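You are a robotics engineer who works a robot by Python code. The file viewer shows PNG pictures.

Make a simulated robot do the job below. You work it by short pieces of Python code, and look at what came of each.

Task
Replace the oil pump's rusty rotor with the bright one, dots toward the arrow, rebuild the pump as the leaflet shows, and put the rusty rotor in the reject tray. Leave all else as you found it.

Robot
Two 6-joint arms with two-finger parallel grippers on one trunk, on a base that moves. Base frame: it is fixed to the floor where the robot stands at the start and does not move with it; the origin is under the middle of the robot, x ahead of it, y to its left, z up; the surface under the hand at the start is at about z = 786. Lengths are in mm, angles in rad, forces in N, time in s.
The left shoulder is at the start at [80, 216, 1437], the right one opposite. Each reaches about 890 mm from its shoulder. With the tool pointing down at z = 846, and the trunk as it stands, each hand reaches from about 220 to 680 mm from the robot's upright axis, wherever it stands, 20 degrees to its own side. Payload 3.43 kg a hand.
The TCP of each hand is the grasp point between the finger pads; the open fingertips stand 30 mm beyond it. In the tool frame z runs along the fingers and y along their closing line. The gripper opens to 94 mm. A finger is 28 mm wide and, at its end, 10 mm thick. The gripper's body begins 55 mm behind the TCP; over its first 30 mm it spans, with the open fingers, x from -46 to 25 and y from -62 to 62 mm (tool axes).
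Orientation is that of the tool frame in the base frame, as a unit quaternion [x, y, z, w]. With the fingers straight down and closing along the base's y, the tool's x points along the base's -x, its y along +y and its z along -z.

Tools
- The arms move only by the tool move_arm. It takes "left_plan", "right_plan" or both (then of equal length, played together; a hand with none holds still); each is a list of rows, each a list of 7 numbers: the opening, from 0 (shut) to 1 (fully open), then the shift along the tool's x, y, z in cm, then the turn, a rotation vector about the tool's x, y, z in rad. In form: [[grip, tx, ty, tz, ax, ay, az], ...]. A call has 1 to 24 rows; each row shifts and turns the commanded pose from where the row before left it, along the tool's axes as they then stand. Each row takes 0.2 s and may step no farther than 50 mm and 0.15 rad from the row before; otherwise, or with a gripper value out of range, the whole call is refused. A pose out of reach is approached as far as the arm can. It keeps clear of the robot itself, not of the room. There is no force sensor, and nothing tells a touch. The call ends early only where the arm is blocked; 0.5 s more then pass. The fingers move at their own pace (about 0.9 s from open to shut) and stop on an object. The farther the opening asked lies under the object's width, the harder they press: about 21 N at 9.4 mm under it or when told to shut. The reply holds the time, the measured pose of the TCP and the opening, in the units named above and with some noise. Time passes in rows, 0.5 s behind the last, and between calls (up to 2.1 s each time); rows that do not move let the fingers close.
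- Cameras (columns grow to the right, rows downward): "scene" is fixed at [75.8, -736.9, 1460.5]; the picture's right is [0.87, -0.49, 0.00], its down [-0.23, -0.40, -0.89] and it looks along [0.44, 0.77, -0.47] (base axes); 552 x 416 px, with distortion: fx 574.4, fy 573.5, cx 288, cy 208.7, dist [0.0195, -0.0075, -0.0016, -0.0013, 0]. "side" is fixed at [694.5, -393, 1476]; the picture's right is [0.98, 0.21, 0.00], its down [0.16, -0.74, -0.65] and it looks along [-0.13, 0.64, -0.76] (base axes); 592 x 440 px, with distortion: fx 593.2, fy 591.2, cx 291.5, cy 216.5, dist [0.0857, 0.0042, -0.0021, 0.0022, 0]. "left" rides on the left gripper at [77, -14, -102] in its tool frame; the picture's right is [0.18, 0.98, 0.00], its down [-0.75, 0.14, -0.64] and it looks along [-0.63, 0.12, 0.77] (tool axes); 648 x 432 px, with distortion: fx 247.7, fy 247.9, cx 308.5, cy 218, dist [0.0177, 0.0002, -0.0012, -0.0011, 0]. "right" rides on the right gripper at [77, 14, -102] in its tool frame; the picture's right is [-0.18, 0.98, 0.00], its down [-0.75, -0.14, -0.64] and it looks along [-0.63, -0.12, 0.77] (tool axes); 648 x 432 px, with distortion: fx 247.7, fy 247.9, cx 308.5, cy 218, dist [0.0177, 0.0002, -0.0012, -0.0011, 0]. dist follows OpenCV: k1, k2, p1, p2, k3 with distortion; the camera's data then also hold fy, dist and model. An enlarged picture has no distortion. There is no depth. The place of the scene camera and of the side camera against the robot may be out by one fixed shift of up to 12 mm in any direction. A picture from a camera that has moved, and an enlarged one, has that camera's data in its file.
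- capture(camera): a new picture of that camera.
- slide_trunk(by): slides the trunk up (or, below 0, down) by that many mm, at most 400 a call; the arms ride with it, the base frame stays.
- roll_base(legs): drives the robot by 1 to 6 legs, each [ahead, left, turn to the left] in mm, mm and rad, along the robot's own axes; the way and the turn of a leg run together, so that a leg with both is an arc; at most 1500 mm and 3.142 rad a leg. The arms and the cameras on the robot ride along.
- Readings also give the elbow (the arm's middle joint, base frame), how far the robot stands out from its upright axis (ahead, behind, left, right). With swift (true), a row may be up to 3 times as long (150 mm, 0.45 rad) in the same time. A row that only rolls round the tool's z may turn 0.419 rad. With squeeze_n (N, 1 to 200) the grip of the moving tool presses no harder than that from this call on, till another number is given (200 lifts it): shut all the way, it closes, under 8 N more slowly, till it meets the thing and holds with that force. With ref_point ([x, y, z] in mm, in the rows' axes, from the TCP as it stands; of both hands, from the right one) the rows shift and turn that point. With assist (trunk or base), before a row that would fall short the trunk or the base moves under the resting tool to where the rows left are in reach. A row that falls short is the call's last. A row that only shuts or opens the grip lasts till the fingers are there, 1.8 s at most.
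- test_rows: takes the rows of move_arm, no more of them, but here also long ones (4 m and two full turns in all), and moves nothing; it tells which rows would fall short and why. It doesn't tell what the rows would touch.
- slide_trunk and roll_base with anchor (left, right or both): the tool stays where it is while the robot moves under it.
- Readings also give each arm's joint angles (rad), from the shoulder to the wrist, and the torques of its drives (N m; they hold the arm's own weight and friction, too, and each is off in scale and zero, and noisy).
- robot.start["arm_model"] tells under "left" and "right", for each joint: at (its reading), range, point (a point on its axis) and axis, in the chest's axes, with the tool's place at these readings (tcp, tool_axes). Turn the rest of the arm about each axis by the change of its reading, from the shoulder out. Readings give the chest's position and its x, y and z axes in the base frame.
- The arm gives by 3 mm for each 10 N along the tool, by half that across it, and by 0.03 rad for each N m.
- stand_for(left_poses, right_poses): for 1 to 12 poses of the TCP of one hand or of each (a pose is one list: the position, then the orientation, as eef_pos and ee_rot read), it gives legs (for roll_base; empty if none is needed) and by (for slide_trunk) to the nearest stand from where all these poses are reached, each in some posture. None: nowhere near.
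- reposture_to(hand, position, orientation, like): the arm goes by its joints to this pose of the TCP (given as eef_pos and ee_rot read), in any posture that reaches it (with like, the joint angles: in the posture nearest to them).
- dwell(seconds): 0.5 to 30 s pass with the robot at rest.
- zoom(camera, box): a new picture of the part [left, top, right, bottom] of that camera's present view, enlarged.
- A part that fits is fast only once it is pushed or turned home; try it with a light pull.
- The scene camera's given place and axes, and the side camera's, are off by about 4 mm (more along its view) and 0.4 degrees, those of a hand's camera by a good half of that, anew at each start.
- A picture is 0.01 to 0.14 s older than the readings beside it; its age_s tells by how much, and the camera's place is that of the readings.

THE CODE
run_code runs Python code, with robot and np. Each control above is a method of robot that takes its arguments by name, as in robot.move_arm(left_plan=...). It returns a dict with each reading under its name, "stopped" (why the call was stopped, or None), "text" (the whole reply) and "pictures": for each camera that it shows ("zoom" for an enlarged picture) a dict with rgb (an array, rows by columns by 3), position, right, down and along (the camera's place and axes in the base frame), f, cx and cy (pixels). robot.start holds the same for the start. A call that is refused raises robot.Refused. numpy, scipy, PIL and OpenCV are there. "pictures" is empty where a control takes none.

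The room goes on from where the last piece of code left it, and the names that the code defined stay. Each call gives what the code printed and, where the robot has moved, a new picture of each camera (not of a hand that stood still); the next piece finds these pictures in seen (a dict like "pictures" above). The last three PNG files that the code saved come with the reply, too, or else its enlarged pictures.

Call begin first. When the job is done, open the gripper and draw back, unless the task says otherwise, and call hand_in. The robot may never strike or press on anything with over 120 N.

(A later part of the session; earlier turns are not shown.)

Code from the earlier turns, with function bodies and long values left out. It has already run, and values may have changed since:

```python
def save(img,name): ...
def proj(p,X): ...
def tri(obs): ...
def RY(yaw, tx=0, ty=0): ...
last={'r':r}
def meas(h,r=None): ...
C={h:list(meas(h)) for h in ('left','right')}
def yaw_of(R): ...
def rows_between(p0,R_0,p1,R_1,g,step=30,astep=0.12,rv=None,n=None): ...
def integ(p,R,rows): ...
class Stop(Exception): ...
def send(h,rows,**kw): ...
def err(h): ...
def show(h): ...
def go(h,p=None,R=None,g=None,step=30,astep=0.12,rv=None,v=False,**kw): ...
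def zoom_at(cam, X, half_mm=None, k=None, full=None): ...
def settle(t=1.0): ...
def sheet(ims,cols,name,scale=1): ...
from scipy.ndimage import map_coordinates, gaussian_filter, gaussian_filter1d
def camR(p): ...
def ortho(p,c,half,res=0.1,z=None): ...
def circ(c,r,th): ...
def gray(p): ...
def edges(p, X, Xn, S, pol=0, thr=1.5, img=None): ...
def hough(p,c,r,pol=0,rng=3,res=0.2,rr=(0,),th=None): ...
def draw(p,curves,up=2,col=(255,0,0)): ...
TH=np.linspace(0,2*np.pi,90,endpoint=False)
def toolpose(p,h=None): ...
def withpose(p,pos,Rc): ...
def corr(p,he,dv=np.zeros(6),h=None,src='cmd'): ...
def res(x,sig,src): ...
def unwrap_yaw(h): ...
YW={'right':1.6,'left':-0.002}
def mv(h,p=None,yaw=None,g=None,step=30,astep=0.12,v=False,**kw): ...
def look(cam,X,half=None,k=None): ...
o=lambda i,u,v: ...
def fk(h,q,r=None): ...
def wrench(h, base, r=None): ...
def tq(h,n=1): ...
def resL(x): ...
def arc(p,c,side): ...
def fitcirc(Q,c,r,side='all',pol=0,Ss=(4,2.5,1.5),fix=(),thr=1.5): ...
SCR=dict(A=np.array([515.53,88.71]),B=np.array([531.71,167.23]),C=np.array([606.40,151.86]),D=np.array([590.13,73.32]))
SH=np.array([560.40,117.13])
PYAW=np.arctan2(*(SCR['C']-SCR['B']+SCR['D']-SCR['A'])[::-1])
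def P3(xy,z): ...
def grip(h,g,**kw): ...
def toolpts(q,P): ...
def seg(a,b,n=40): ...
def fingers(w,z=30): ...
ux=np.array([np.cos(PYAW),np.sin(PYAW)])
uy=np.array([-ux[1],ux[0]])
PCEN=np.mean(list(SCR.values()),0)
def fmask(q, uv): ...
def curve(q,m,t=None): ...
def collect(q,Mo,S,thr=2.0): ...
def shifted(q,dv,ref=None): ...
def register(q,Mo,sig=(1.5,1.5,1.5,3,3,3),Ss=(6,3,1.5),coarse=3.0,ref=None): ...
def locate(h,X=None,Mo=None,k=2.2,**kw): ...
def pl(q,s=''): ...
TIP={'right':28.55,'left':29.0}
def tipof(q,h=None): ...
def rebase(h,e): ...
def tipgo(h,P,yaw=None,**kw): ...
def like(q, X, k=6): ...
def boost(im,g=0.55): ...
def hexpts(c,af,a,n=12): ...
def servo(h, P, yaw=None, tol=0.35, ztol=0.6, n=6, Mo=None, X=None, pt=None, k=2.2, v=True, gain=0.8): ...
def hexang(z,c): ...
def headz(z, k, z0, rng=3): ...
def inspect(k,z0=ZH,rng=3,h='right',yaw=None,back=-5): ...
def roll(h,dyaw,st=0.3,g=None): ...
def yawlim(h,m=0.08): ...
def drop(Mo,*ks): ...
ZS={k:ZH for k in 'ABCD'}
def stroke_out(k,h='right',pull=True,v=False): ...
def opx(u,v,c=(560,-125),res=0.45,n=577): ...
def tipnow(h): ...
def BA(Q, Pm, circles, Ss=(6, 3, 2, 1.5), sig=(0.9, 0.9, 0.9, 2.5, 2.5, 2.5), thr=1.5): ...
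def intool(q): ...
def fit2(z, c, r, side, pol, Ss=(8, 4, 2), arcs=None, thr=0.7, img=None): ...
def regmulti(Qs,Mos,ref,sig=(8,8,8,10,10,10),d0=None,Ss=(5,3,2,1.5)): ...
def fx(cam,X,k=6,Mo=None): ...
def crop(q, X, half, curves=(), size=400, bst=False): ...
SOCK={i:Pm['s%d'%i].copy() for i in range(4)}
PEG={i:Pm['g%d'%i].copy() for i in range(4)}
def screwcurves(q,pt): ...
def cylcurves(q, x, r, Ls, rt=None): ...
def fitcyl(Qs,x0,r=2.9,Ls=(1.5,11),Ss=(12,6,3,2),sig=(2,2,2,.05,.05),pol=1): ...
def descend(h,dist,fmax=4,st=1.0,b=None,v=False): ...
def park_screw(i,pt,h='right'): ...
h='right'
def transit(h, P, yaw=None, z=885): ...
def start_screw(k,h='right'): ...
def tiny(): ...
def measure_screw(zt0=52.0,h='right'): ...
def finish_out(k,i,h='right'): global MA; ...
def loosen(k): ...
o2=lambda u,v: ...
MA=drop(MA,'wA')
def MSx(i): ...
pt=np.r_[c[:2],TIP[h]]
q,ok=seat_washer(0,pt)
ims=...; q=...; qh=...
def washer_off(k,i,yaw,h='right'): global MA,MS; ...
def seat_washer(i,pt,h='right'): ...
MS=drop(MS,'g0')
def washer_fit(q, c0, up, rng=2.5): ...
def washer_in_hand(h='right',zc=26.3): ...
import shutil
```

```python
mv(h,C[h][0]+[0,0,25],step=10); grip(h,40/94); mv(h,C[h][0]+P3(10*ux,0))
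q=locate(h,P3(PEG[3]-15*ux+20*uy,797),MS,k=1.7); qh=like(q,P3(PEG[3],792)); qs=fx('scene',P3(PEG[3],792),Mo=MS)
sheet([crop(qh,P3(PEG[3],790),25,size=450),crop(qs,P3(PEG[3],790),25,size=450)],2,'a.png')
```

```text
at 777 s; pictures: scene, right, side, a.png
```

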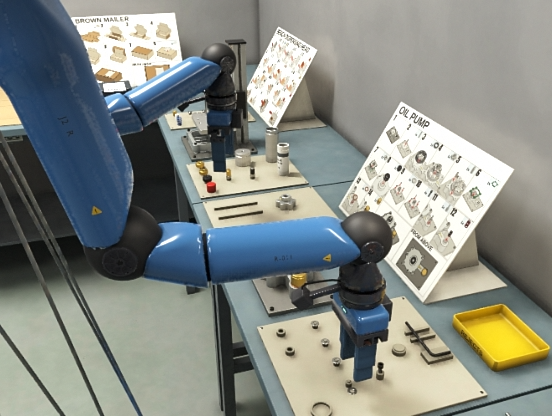

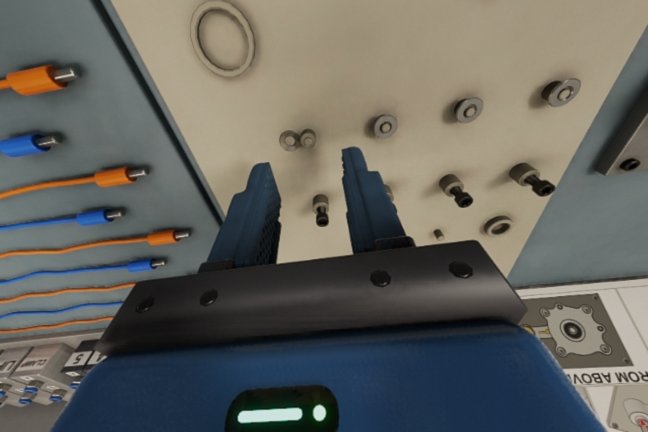

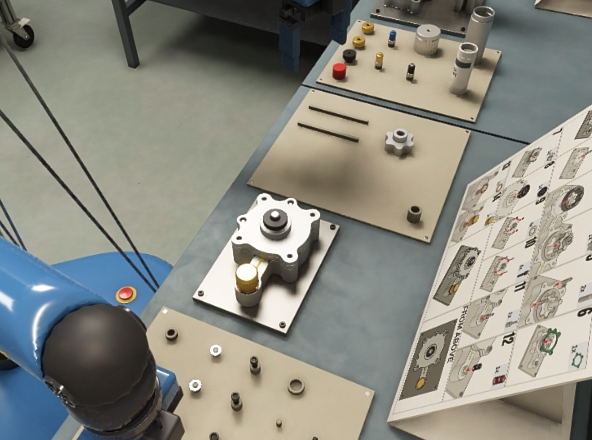

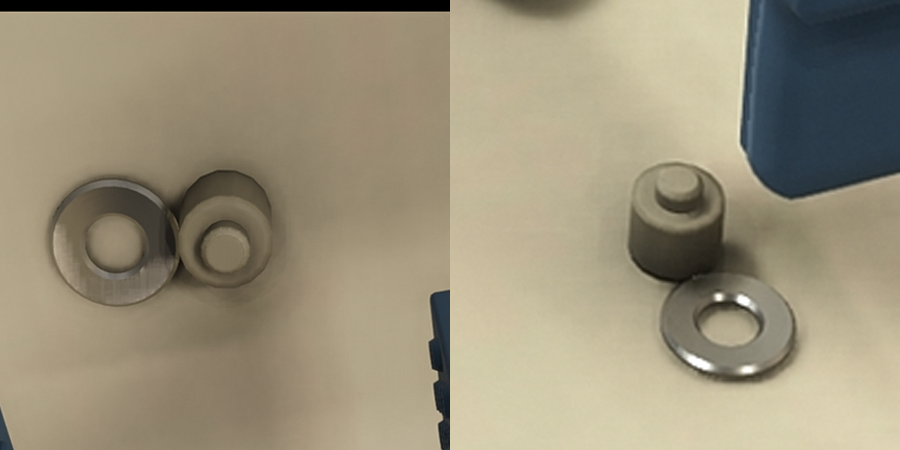

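```python
WD,s=washer_fit(qh,P3(PEG[3]-13*uy,788.3),1,rng=4); print(WD,s)
grip(h,46/94,squeeze_n=200); transit(h,SH,PYAW+0.0,z=885)
servo(h,P3(SH,872),tol=0.8,ztol=1,Mo=MA,v=False,k=1.9); q=servo(h,P3(SH,852.8),tol=0.4,ztol=0.6,Mo=MA,v=False,k=1.9); print(q['err'],q['fit'])
b=tq(h,2); print(grip(h,0)); print(wrench(h,b))
qs0=fx('scene',P3(SCR['A']+30*ux,835),k=4,Mo=MA)
for i in range(4):
    mv(h,C[h][0]+[0,0,1.2]); print(wrench(h,b).round(1),meas(h)[0],last['r']['right_grip_width'])
qs=fx('scene',P3(SCR['A']+30*ux,835),k=4)
sheet([qs0['rgb'],qs['rgb']],2,'a.png')
```

```text
[ 490.844 -220.796  788.3  ] 2.2585312429732727
[0.276 0.111 0.451] (0.22, 331)
33.0
[-0.436 -1.017 -0.731 -0.015]
[-0.  -0.8  0.7 -0. ] [559.7 115.7 882.3] 33.0
[-0.3 -0.5  3.7  0.1] [559.9 115.8 882.7] 33.0
[-0.  -0.2  3.2  0. ] [561.8 116.5 884.6] 33.0
[-0.2 -0.1  2.3 -0. ] [561.  116.6 886.5] 33.0
at 789 s; pictures: scene, right, side, a.png
```

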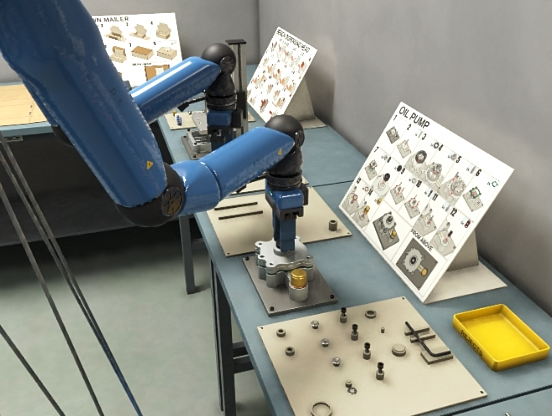

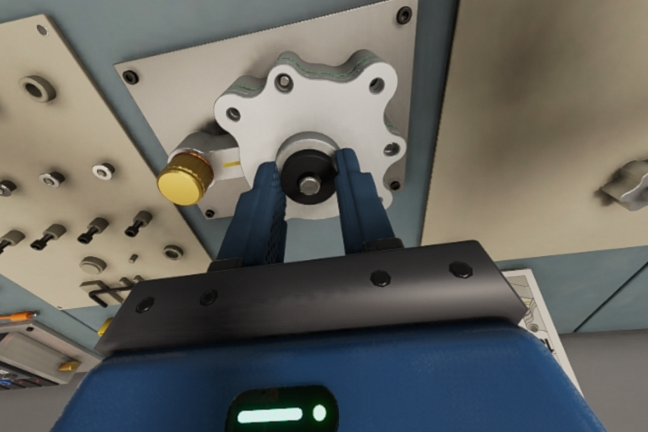

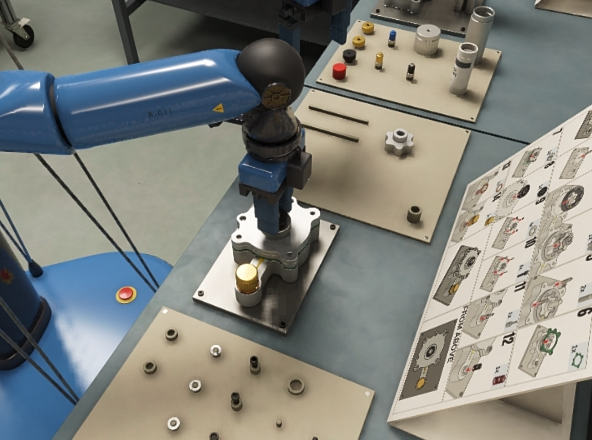

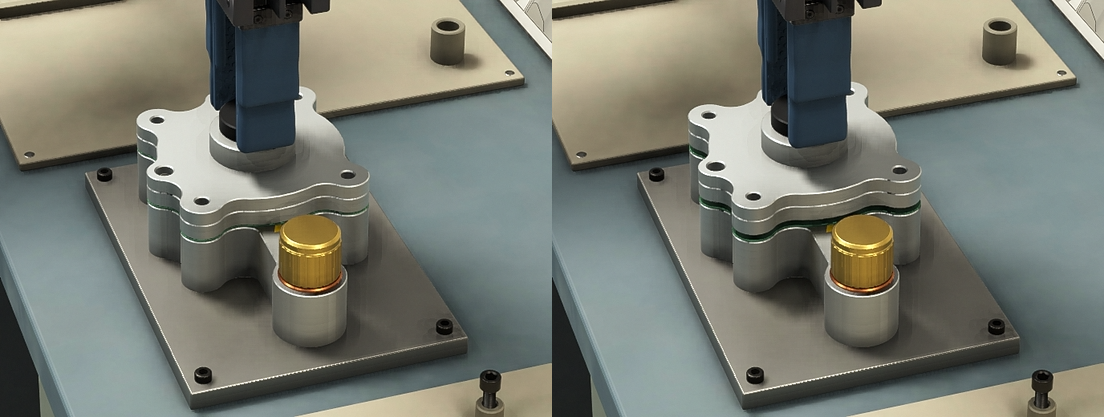

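```python
for d in (0.1,0.1,0.1,-0.1,-0.1,-0.1,-0.1,-0.1,0.1,0.1):
    roll(h,d); print(round(YW[h],2),wrench(h,b).round(2),last['r']['right_grip_width'])
qs=fx('scene',P3(SCR['A']+30*ux,835),k=4)
save(qs['rgb'],'a.png')
```

```text
-0.1 [0.47 0.17 1.57 0.06] 33.0
-0.0 [0.97 0.11 1.47 0.08] 33.0
0.1 [0.21 1.15 1.14 0.08] 32.5
-0.0 [ 0.17  0.14  2.99 -0.05] 32.8
-0.1 [ 1.82  0.56  2.99 -0.11] 32.9
-0.2 [-1.76  1.34  1.89 -0.04] 33.0
-0.3 [-1.06  1.38  1.69 -0.07] 32.9
-0.4 [-0.02  1.09  2.32 -0.11] 32.9
-0.3 [-0.03  0.81  3.61  0.1 ] 32.9
-0.2 [-1.14  1.31  2.47  0.09] 32.9
at 794 s; pictures: scene, side, a.png
```

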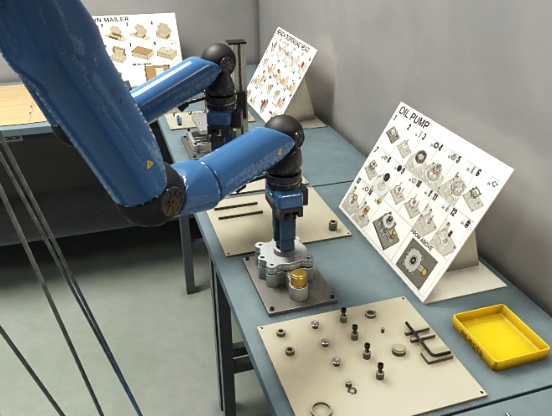

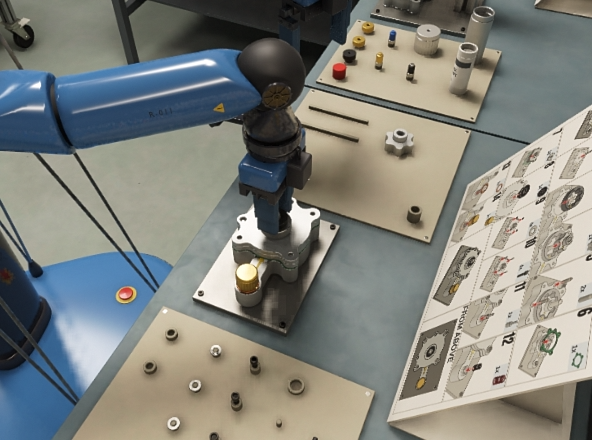

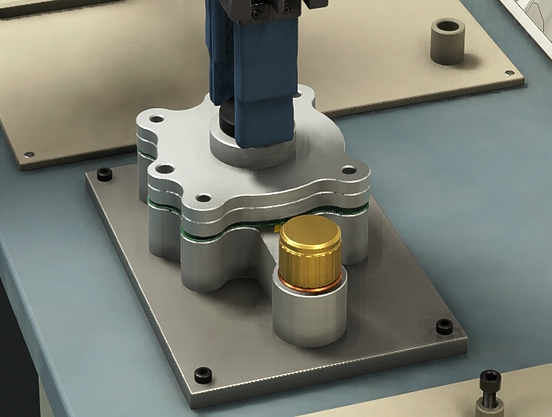

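```python
d,w=descend(h,8,2.5,1.0,b=b); print(d,w)
mv(h,C[h][0]+[0,0,1]); grip(h,46/94); transit(h,SH,PYAW,z=885); grip(h,18/94)
q=locate(h,Mo=MA); pl(q)
def pick_screw(i,h='right'):
    grip(h,18/94,squeeze_n=200); transit(h,SOCK[i],-0.65,z=880)
    X=P3(SOCK[i]-25*ux+(15*uy if i==3 else 0),797)
    q=servo(h,P3(SOCK[i],822),Mo=MS,X=X,k=1.7,tol=0.8,ztol=1,v=False)
    z=like(q,P3(SOCK[i],814)); c,fit,n=fit2(z,P3(SOCK[i],814.6),4.88,'far',1,Ss=(10,5,2)); print('head',(c[:2]-SOCK[i]).round(2),fit,n)
    if n<12 or np.linalg.norm(c[:2]-SOCK[i])>1.6: c=P3(SOCK[i],814.6)
    q=servo(h,P3((c[:2]+SOCK[i])/2,810.2),Mo=MS,X=X,k=1.7,tol=0.45,ztol=0.5,v=False,n=8); print(q['err'].round(2),q['fit'])
    w=grip(h,0); b=tq(h)
    for dz in (5,10,20):
        mv(h,C[h][0]+[0,0,dz],step=5); f=wrench(h,b)
        if f[2]>6: raise Stop('drags')
    print('w',w,last['r'][h+'_grip_width'])
    if not 7.3<last['r'][h+'_grip_width']<10: raise Stop('no screw')
    return measure_screw()
pt,lean,ims=pick_screw(0); sheet(ims,2,'a.png')
```

```text
4.0 [-2.948 -1.101 -2.571  0.05 ]
 true [-0.18  0.08 -0.67] [ 4.6  0.2 -0.9] tcp [1.  0.2 0.5] cam [ 0.5 -1.9 -1. ] (0.24, 349)
head [-0.24 -0.39] 0.11 40
[-0.35  0.09 -0.46] (0.08, 138)
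w 9.0 8.9
screw tip in hand [ 0.37 -0.12 52.01] lean [0.001 0.007] 0.13 (0.14, 292) [30, 30, 30, 14, 30, 30]
at 813 s; pictures: scene, right, side, a.png
```

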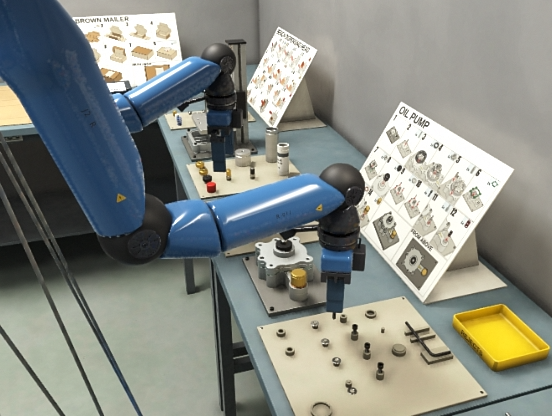

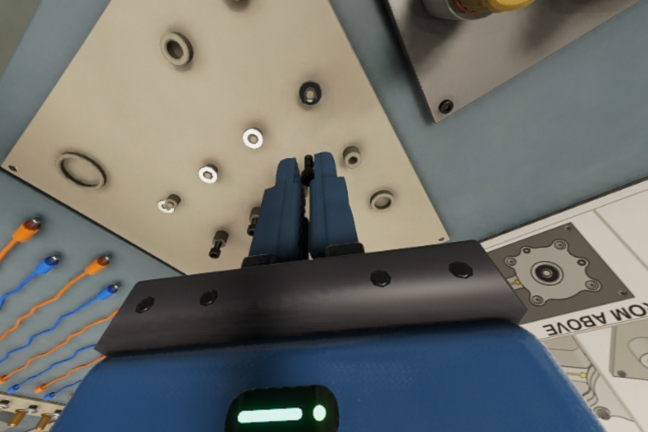

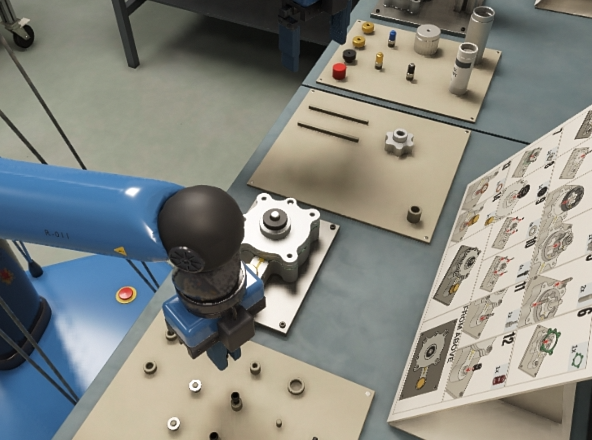

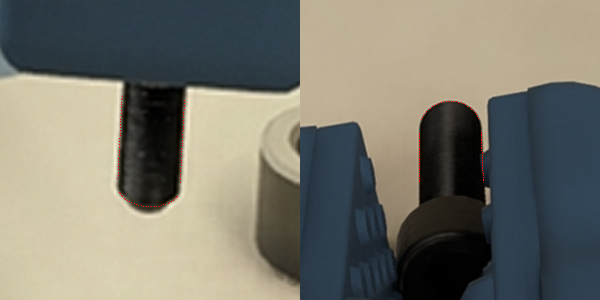

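```python
def feed_screw(k,pt,ztop=837.6,h='right',xy=None):
    xy=SCR[k] if xy is None else xy
    mv(h,C[h][0]*[1,1,0]+[0,0,880+pt[2]]); mv(h,P3(xy,880+pt[2]),PYAW)
    servo(h,P3(xy,ztop+8),pt=pt,tol=0.8,ztol=1,Mo=MA,v=False,k=1.9)
    q=servo(h,P3(xy,ztop+2),pt=pt,tol=0.3,ztol=0.8,Mo=MA,v=False,n=10,k=1.9); print('over',q['err'].round(2),q['fit'])
    b=tq(h,2); d,w=descend(h,ztop+2-817,3.5,1.0,b=b); q=locate(h,Mo=MA,k=1.9); X=toolpts(q,pt)
    print('fed',d,w.round(1),(X-P3(xy,0)).round(2),q['fit']); return X[2],b
zt_,b=feed_screw('A',pt)
qs=fx('scene',P3(SCR['A'],845)); save(crop(qs,P3(SCR['A'],845),25),'a.png')
```

```text
over [-0.23  0.38  0.43] (0.5, 320)
fed 22.0 [ 1.   1.3 -5.6  0. ] [  1.2   -0.58 820.27] (0.47, 248)
at 831 s; pictures: scene, right, side, a.png
```

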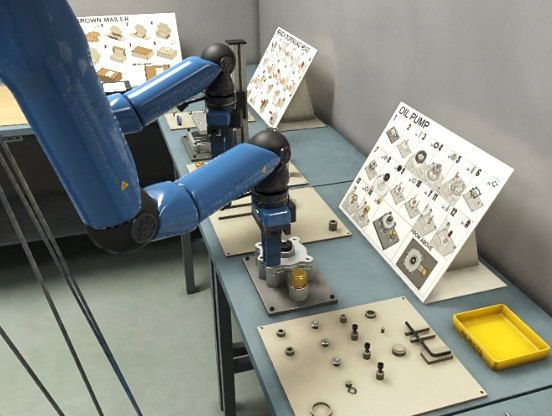

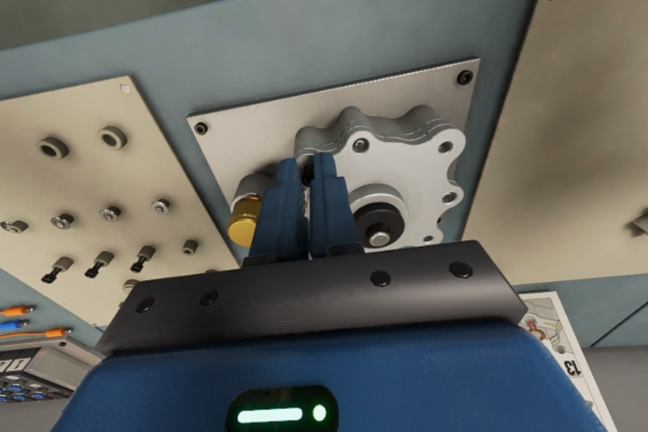

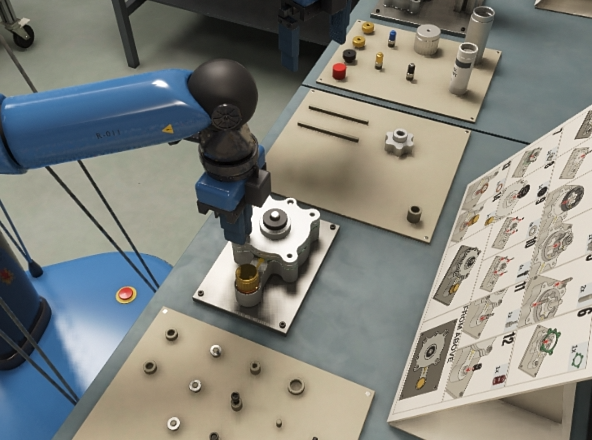

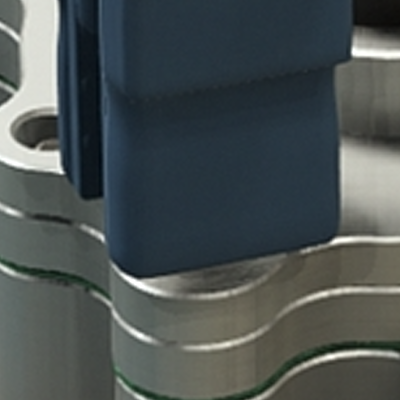

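```python
def turn_in(h,ang,b,parts=2):
    T=[]
    for i in range(parts):
        mv(h,C[h][0]-[0,0,ang/parts/2/np.pi]); roll(h,-ang/parts); T.append(wrench(h,b))
    return np.array(T)
def stroke_in(k,h='right',ang=None,push=1.0,pull=False):
    lo,hi=yawlim(h); roll(h,hi-YW[h],0.4)
    q=servo(h,P3(SCR[k],ZS[k]-4.4),tol=0.6,ztol=0.5,Mo=MA,v=False,k=1.9)
    b=tq(h); w=grip(h,0); ang=hi-lo if ang is None else ang
    mv(h,C[h][0]-[0,0,push]); T=turn_in(h,ang,b); ZS[k]-=ang/2/np.pi
    s=''
    if pull:
        z0=meas(h)[0][2]; mv(h,C[h][0]+[0,0,3.5+push]); f1=wrench(h,b); s='pull %.1f N %.1f mm'%(f1[2],meas(h)[0][2]-z0); mv(h,C[h][0]-[0,0,3.5])
    print(k,'z %.2f'%ZS[k],'err',q['err'].round(1),'w',w,last['r'][h+'_grip_width'],'T',T[:,3].round(2),'F',T[-1,:3].round(1),s)
    grip(h,18/94)
lo,hi=yawlim(h); mv(h,C[h][0]+[-0.6,0.3,0.8]); T=turn_in(h,YW[h]-lo,b); print(T.round(2))
mv(h,C[h][0]+[0,0,1]); grip(h,18/94); tipgo(h,P3(SCR['A'],856))
z,zz,a=inspect('A',848,back=15); ZS['A']=zz-0.1
start_screw('A'); stroke_in('A',pull=True)
tipgo(h,P3(SCR['A'],856)); z,zz,a=inspect('A',847.5,back=15); ZS['A']=zz-0.1
q=locate(h,Mo=MA,k=1.9); save(draw(q,[curve(q,m)[1] for m in MA.values()],2),'a.png')
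```

```text
[[-0.63  2.04 -4.42  0.02]
 [-0.62  2.34 -5.16 -0.03]]
A head z 850.40 (5.8) hex -0.164 (0.54) (0.41, 347)
A z 849.37 err [-0.1 -0.2  0.4] w 8.7 7.7 T [0.02 0.04] F [-2.5  1.1  0. ] pull 8.1 N 0.0 mm
A head z 849.30 (6.3) hex -0.431 (0.56) (0.35, 333)
at 860 s; pictures: scene, right, side, a.png
```

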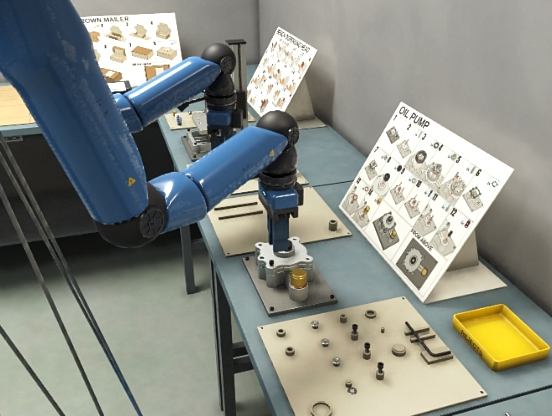

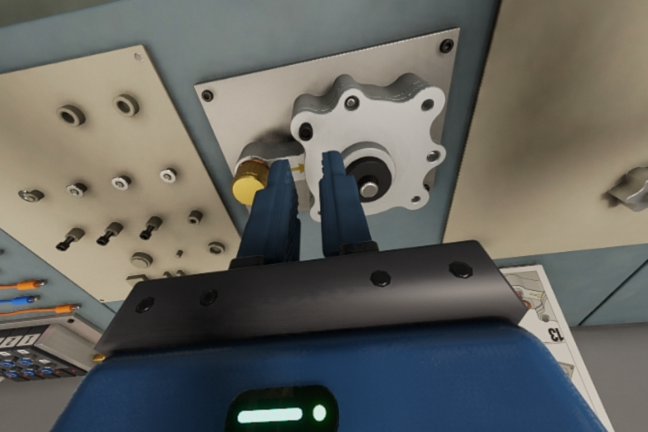

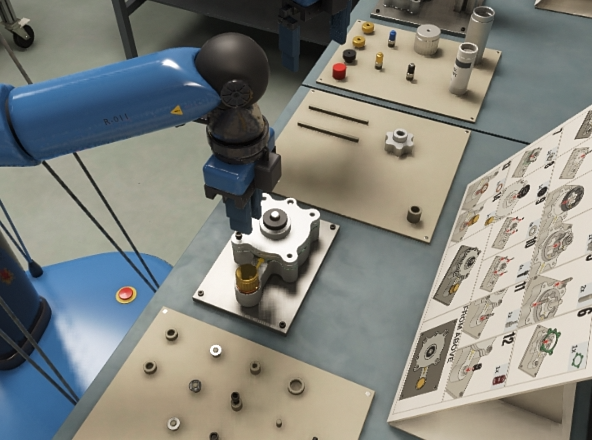

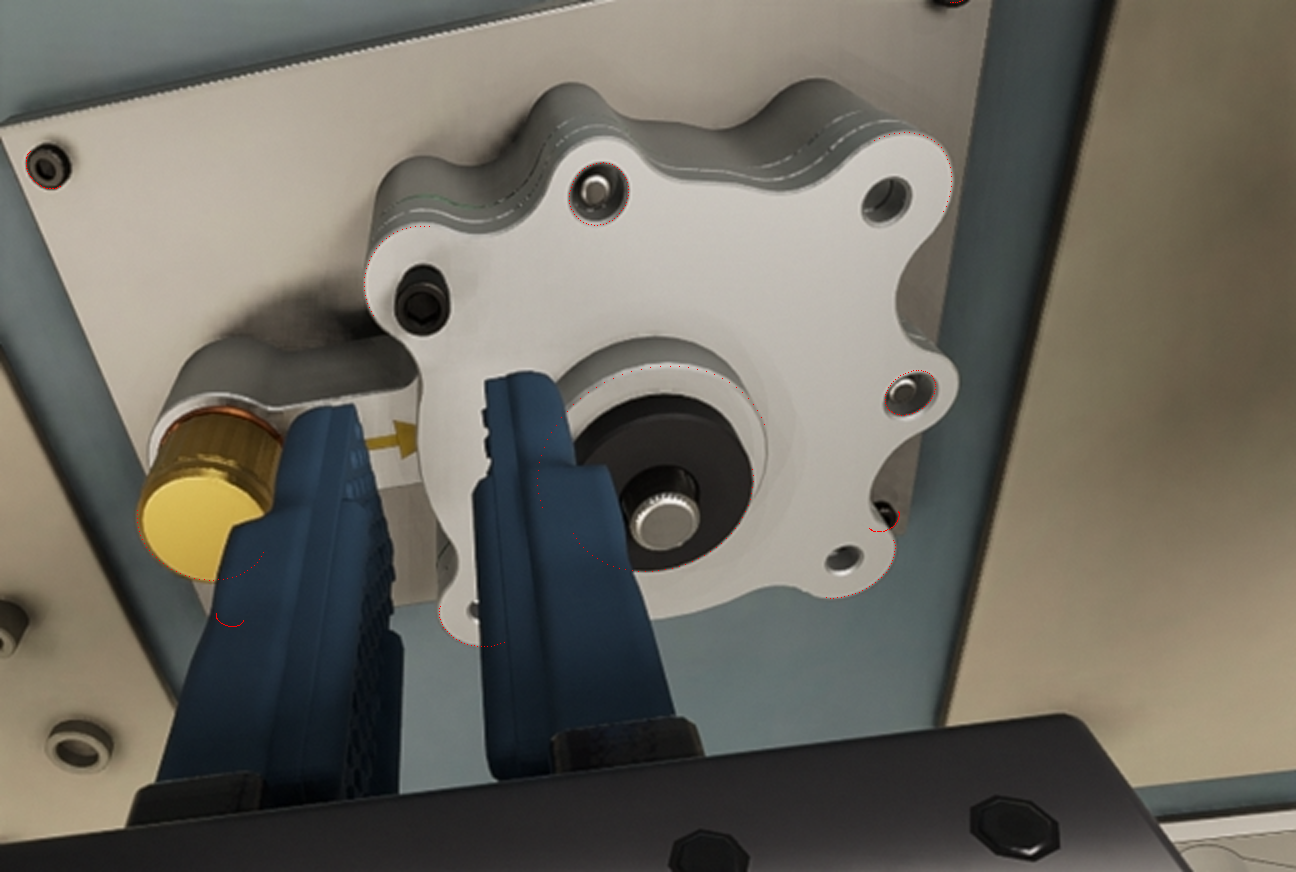

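```python
start_screw('A'); stroke_in('A',pull=True); tipgo(h,P3(SCR['A'],856))
pt,lean,ims=pick_screw(1)
zt_,b=feed_screw('C',pt)
if zt_>823: raise Stop('high')
lo,hi=yawlim(h); mv(h,C[h][0]+[0,0,0.8]); T=turn_in(h,YW[h]-lo,b); print(T.round(2))
mv(h,C[h][0]+[0,0,1]); grip(h,18/94); tipgo(h,P3(SCR['C'],858))
z,zz,a=inspect('C',849,back=15); ZS['C']=zz-0.1
start_screw('C'); stroke_in('C',pull=True); stroke_in('C',pull=True)
tipgo(h,P3(SCR['C'],858)); z,zz,a=inspect('C',848,back=15); ZS['C']=zz-0.1
qs=fx('scene',P3(PCEN,840),k=5); save(qs['rgb'],'a.png')
```

```text
A z 848.27 err [-0.3  0.3 -0.3] w 8.7 8.7 T [0.01 0.02] F [-1.   2.8 -1.9] pull 8.6 N 0.0 mm
head [0.19 0.16] 0.16 40
[-0.4  -0.18  0.31] (0.1, 225)
w 8.7 8.7
screw tip in hand [ 0.07  0.51 51.59] lean [ 0.013 -0.01 ] 0.12 (0.15, 288) [30, 30, 24, 0, 30, 27]
over [-0.01  0.03 -0.01] (0.27, 330)
fed 20.0 [-0.5 -2.  -4.5 -0. ] [ -0.12   0.43 820.98] (0.33, 298)
[[-2.76 -4.28 -1.42 -0.06]
 [-4.14 -3.47 -1.89  0.  ]]
C head z 850.30 (2.8) hex -0.386 (0.62) (0.29, 343)
C z 849.27 err [ 0.1 -0.4 -0.3] w 8.8 8.8 T [-0.03 -0.04] F [ 0.2 -0.7 -2.1] pull 6.4 N 0.1 mm
C z 848.34 err [ 0.1  0.4 -0.3] w 7.7 8.1 T [0.01 0.02] F [-2.2  1.1 -2.3] pull 6.6 N 0.1 mm
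C head z 848.40 (2.9) hex -0.390 (0.66) (0.24, 328)
at 948 s; pictures: scene, right, side, a.png
```

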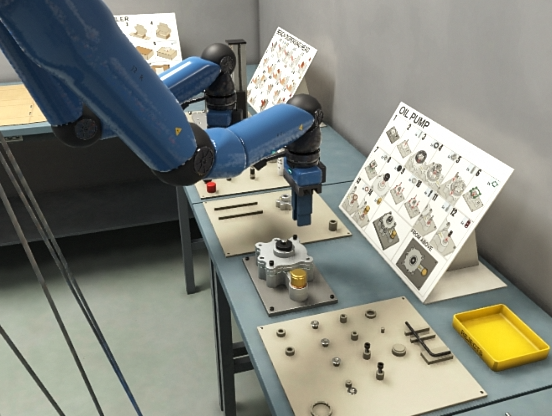

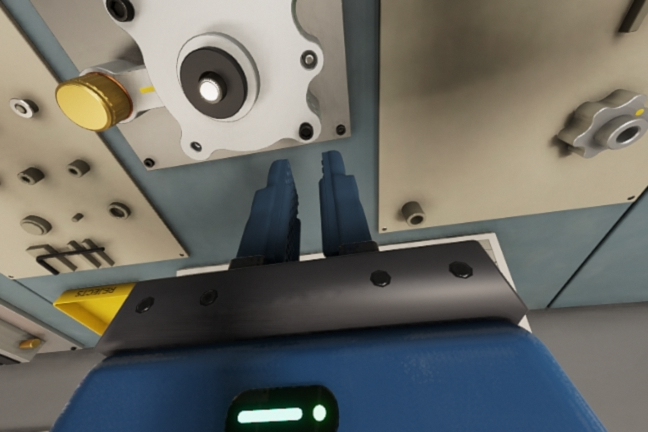

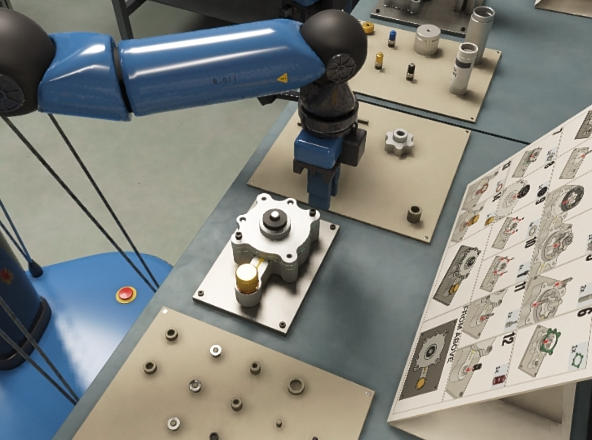

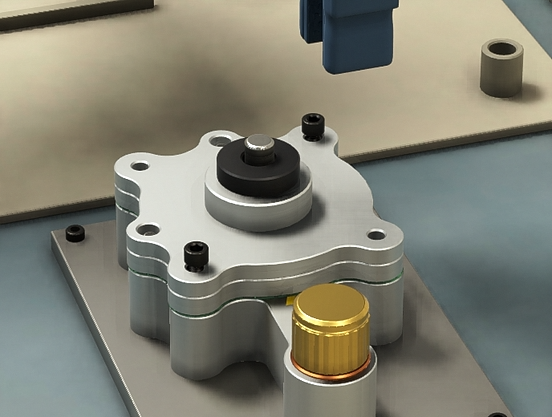

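```python
grip(h,46/94); transit(h,SH,PYAW,z=885)
servo(h,P3(SH,872),tol=0.8,ztol=1,Mo=MA,v=False,k=1.9); q=servo(h,P3(SH,852.8),tol=0.4,ztol=0.6,Mo=MA,v=False,k=1.9); print(q['err'],q['fit'])
b=tq(h,2); print(grip(h,0)); z0=meas(h)[0][2]
for i in range(14):
    mv(h,C[h][0]+[0,0,1.3]); w=wrench(h,b); print(w.round(1),round(meas(h)[0][2]-z0,1),last['r']['right_grip_width'])
    if w[2]>22: break
qs=fx('scene',P3(PCEN,845),k=5); save(qs['rgb'],'a.png')
```

```text
[-0.174  0.339  0.567] (0.33, 318)
32.9
[-1.6  1.1  4.5 -0.1] 0.9 32.9
[-2.3  1.2  3.7 -0.1] 2.8 32.9
[-1.8 -0.8 -0.1  0. ] 3.1 32.9
[-0.5 -0.4  1.6  0. ] 5.5 32.9
[-0.6 -0.3  1.1 -0. ] 6.4 32.9
[-0.7 -0.3  1.6  0. ] 8.4 32.9
[-0.4 -0.3  1.2  0. ] 8.4 32.9
[-0.4 -0.2  1.   0. ] 10.6 32.9
[-0.6 -0.2  0.9 -0. ] 12.1 32.9
[-0.4 -0.2  0.6  0. ] 13.8 32.9
[-0.3 -0.2  0.9  0. ] 15.2 32.9
[-0.6 -0.3  1.7  0. ] 16.2 32.9
[-0.6 -0.3  1.7  0. ] 16.4 32.9
[-0.5 -0.2  0.7  0. ] 18.8 32.9
at 963 s; pictures: scene, right, side, a.png
```

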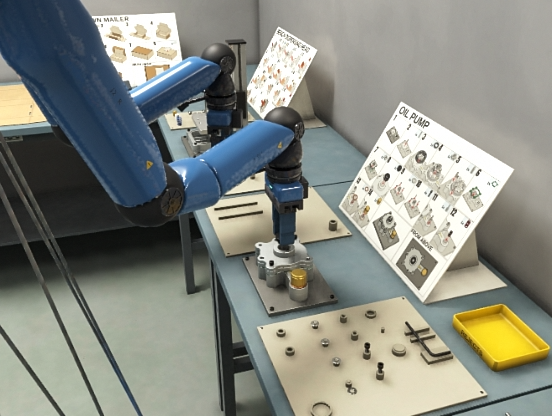

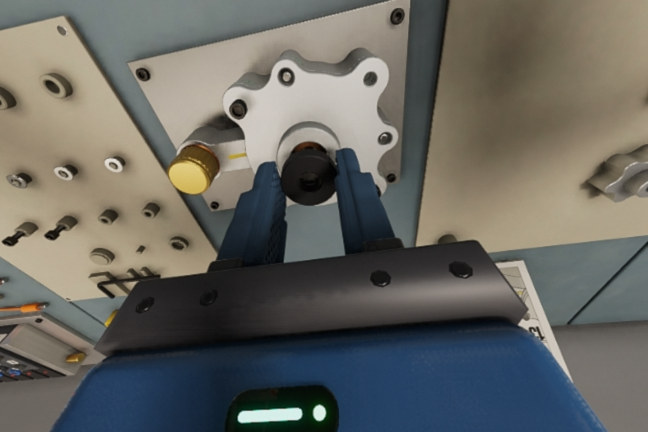

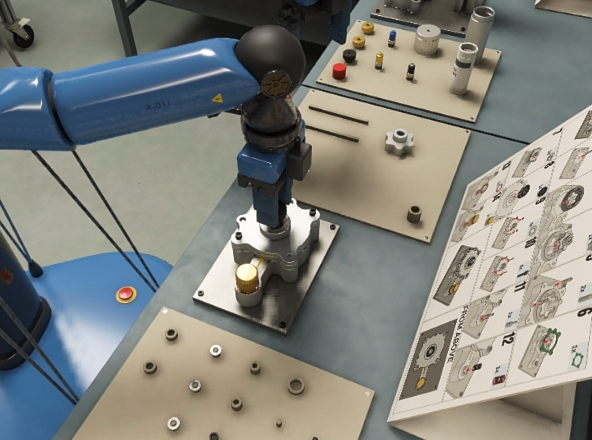

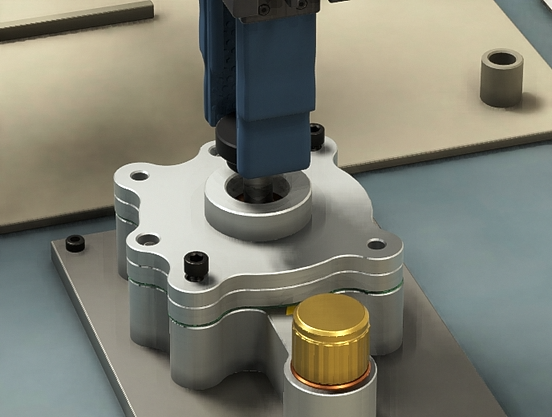

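```python
MA=drop(MA,'seal')
mv(h,C[h][0]+[0,0,25],step=8)
RING=np.array([426.62,-229.95])
tipgo(h,[500,-60,897],step=25); tipgo(h,P3(RING,880),-0.65); tipgo(h,P3(RING,815))
zt=intool(look(h,tipnow(h),k=4))
c,fit,n=fit2(zt,[0,0,22.15],16.94,None,1,arcs=np.linspace(2.2,4.2,60),Ss=(10,5,2)); print(c,fit,n)
XR=P3(RING+35*ux+25*uy,795)
q=locate(h,XR,MS,k=1.5); pl(q)
qs=fx('scene',tipnow(h)-[0,0,8],k=6)
cvs=[toolpts(q,circ([c[0],c[1],z_],r_,TH)) for z_,r_ in [(22.15,17),(31.1,17),(37,13)]]
sheet([draw(dict(zt,rgb=boost(zt['rgb'])),[circ(c,16.94,TH)],1),crop(qs,tipnow(h)-[0,0,8],30,cvs+[circ(P3(RING,790.2),13.3,TH)],436),draw(q,[curve(q,m)[1] for m in MS.values()],1)],2,'a.png')
```

```text
[-0.5    0.157 22.15 ] 0.09 60
 true [ 1.19 -2.1  -1.26] [-1.8 -0.   3.1] tcp [ 1.7 -0.9  0.1] cam [ 0.5 -1.9  1.1] (0.11, 166)
at 969 s; pictures: scene, right, side, a.png
```

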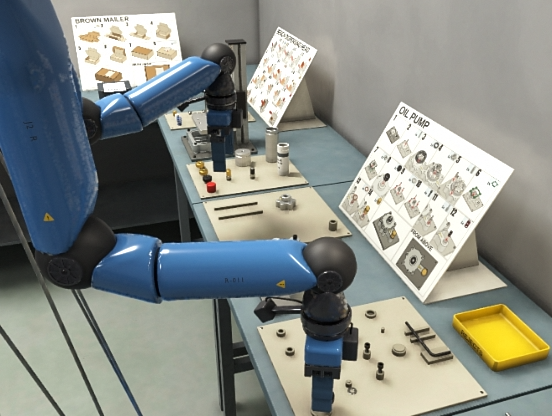

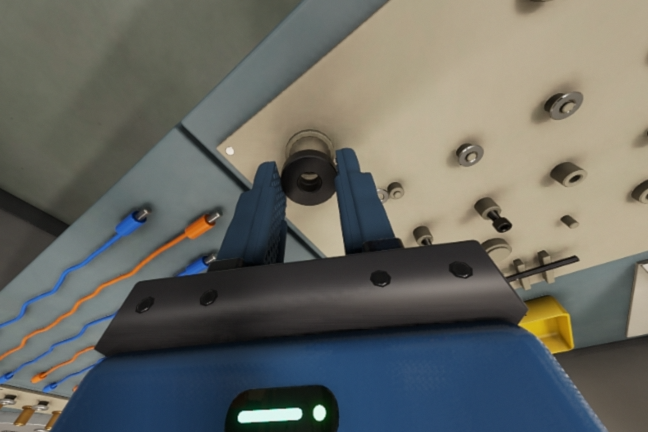

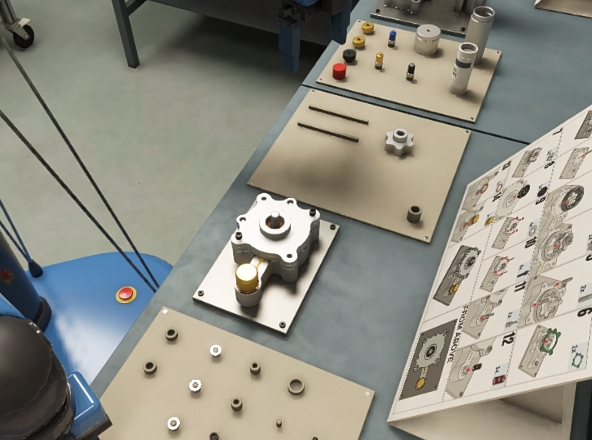

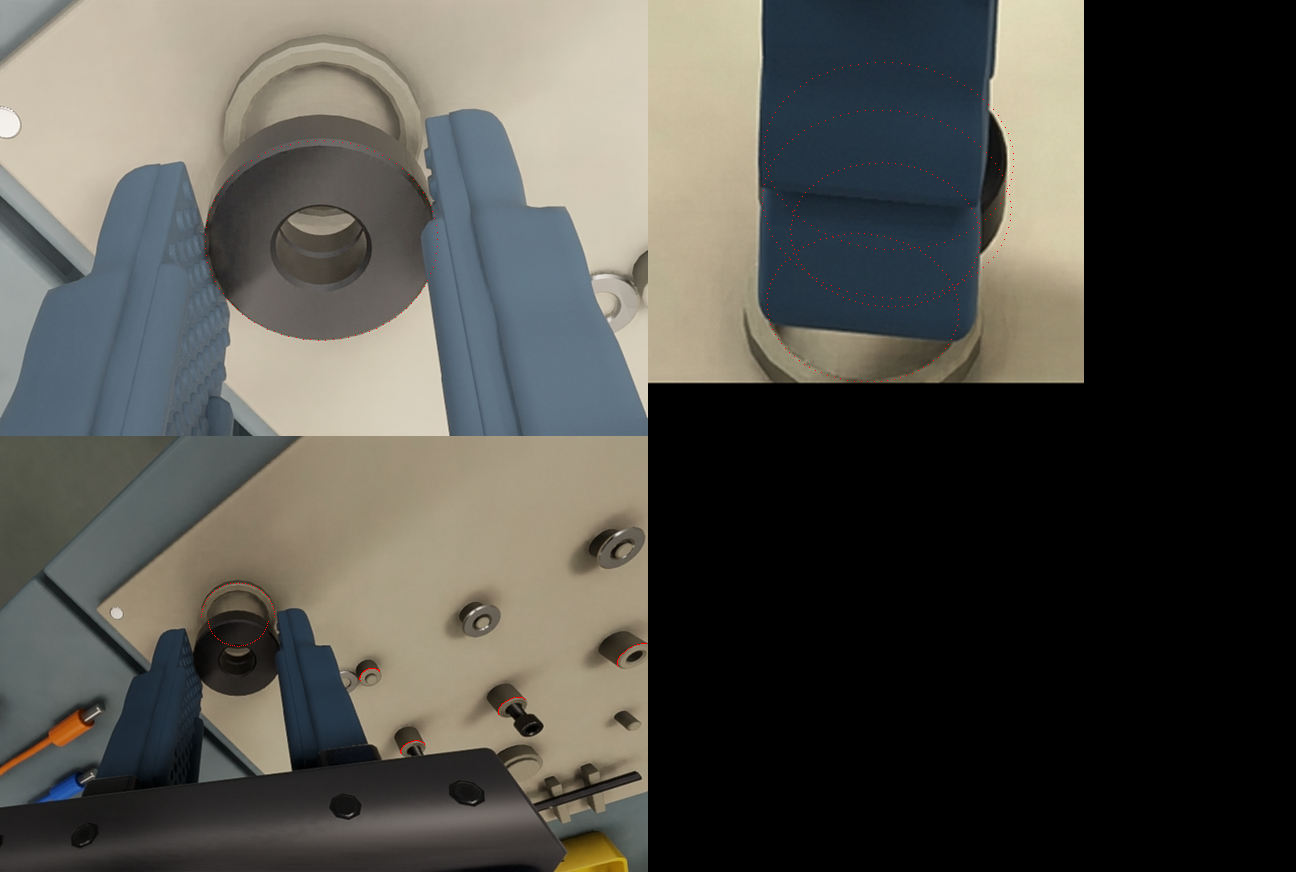

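```python
pt=np.array([-0.4,0.16,TIP[h]])
q=servo(h,P3(RING,803),pt=pt,Mo=MS,X=XR,k=1.5,tol=0.4,ztol=1,n=8,v=False); print(q['err'],q['fit'])
d,w=descend(h,14,3,1.0); q=locate(h,XR,MS,k=1.5); print(d,w,toolpts(q,pt)-P3(RING,0),q['fit'])
mv(h,C[h][0]+[0,0,0.7]); grip(h,44/94); mv(h,C[h][0]+[0,0,30],step=10)
q=locate(h,XR,MS,k=1.5); z=like(q,P3(RING,800),k=4); tipgo(h,[470,-150,860])
qs=fx('scene',P3(RING,800),k=6)
sheet([crop(z,P3(RING,798),28,bst=True),crop(qs,P3(RING,798),28)],2,'a.png')
```

```text
[ 0.301 -0.047  0.538] (0.13, 130)
11.0 [-0.773  3.982 -3.449 -0.032] [  0.701  -0.003 794.018] (0.24, 109)
at 979 s; pictures: scene, right, side, a.png
```

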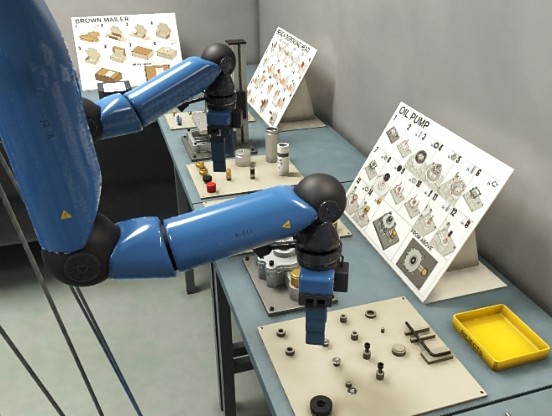

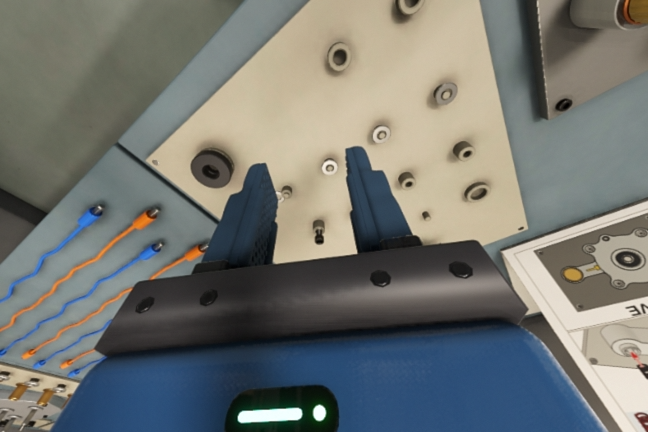

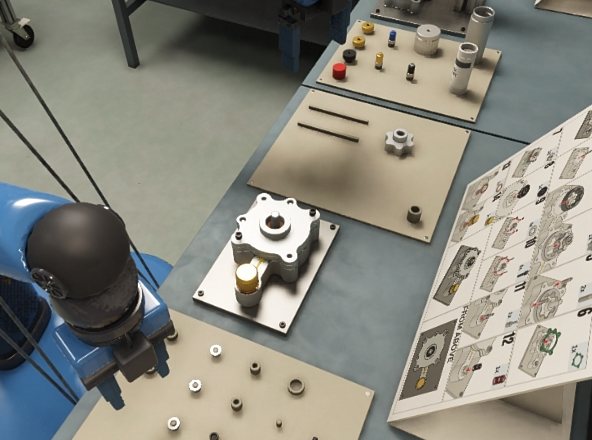

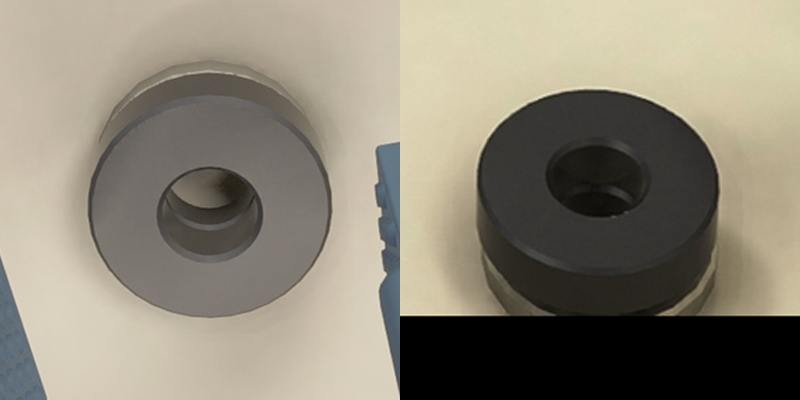

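```python
grip(h,18/94)
ZS['A']=848.25
start_screw('A'); finish_out('A',0); shutil.copy('a.png','b.png')
start_screw('C'); finish_out('C',1)
```

```text
A z 849.18 err [-0.2 -0.2 -0.5] w 8.7 7.5 T [0.04 0.09] F [-3.1 -1.  -0.5] pull 5.3 N 0.0 mm
A z 850.11 err [ 0.  -0.  -0.1] w 8.3 8.3 T [-0.01  0.  ] F [-2.7  1.4 -1.1] pull 5.8 N 0.0 mm
A z 851.04 err [0.  0.4 0.1] w 7.7 7.6 T [0.02 0.01] F [-0.4  0.2 -1.3] pull 0.3 N 3.8 mm
w 7.6
screw tip in hand [ 0.23  0.17 54.29] lean [-0.    -0.001] 0.11 (0.13, 295) [30, 30, 26, 0, 30, 26]
socket 0 went 16.5 F [ 2.   0.4 -6.5 -0. ] tip [ -0.19   0.52 786.74]
C z 849.23 err [-0.3 -0.2  0.1] w 8.0 7.8 T [0.01 0.01] F [ 2.   3.2 -1.5] pull 8.8 N 0.0 mm
C z 850.16 err [0.2 0.4 0.4] w 8.5 8.0 T [0.01 0.01] F [-1.3  1.2 -3.1] pull 5.8 N 0.0 mm
C z 851.09 err [-0.1 -0.2 -0.2] w 8.9 8.9 T [-0.09 -0.04] F [ 0.7  0.2 -0.2] pull -1.3 N 4.8 mm
w 8.9
screw tip in hand [ 0.79  0.13 53.02] lean [0.009 0.   ] 0.15 (0.13, 286) [30, 30, 22, 19, 30, 30]
socket 1 went 16.5 F [ 2.1 -0.  -4.8  0. ] tip [  0.64   0.49 786.88]
at 1103 s; pictures: scene, right, side, b.png, a.png
```

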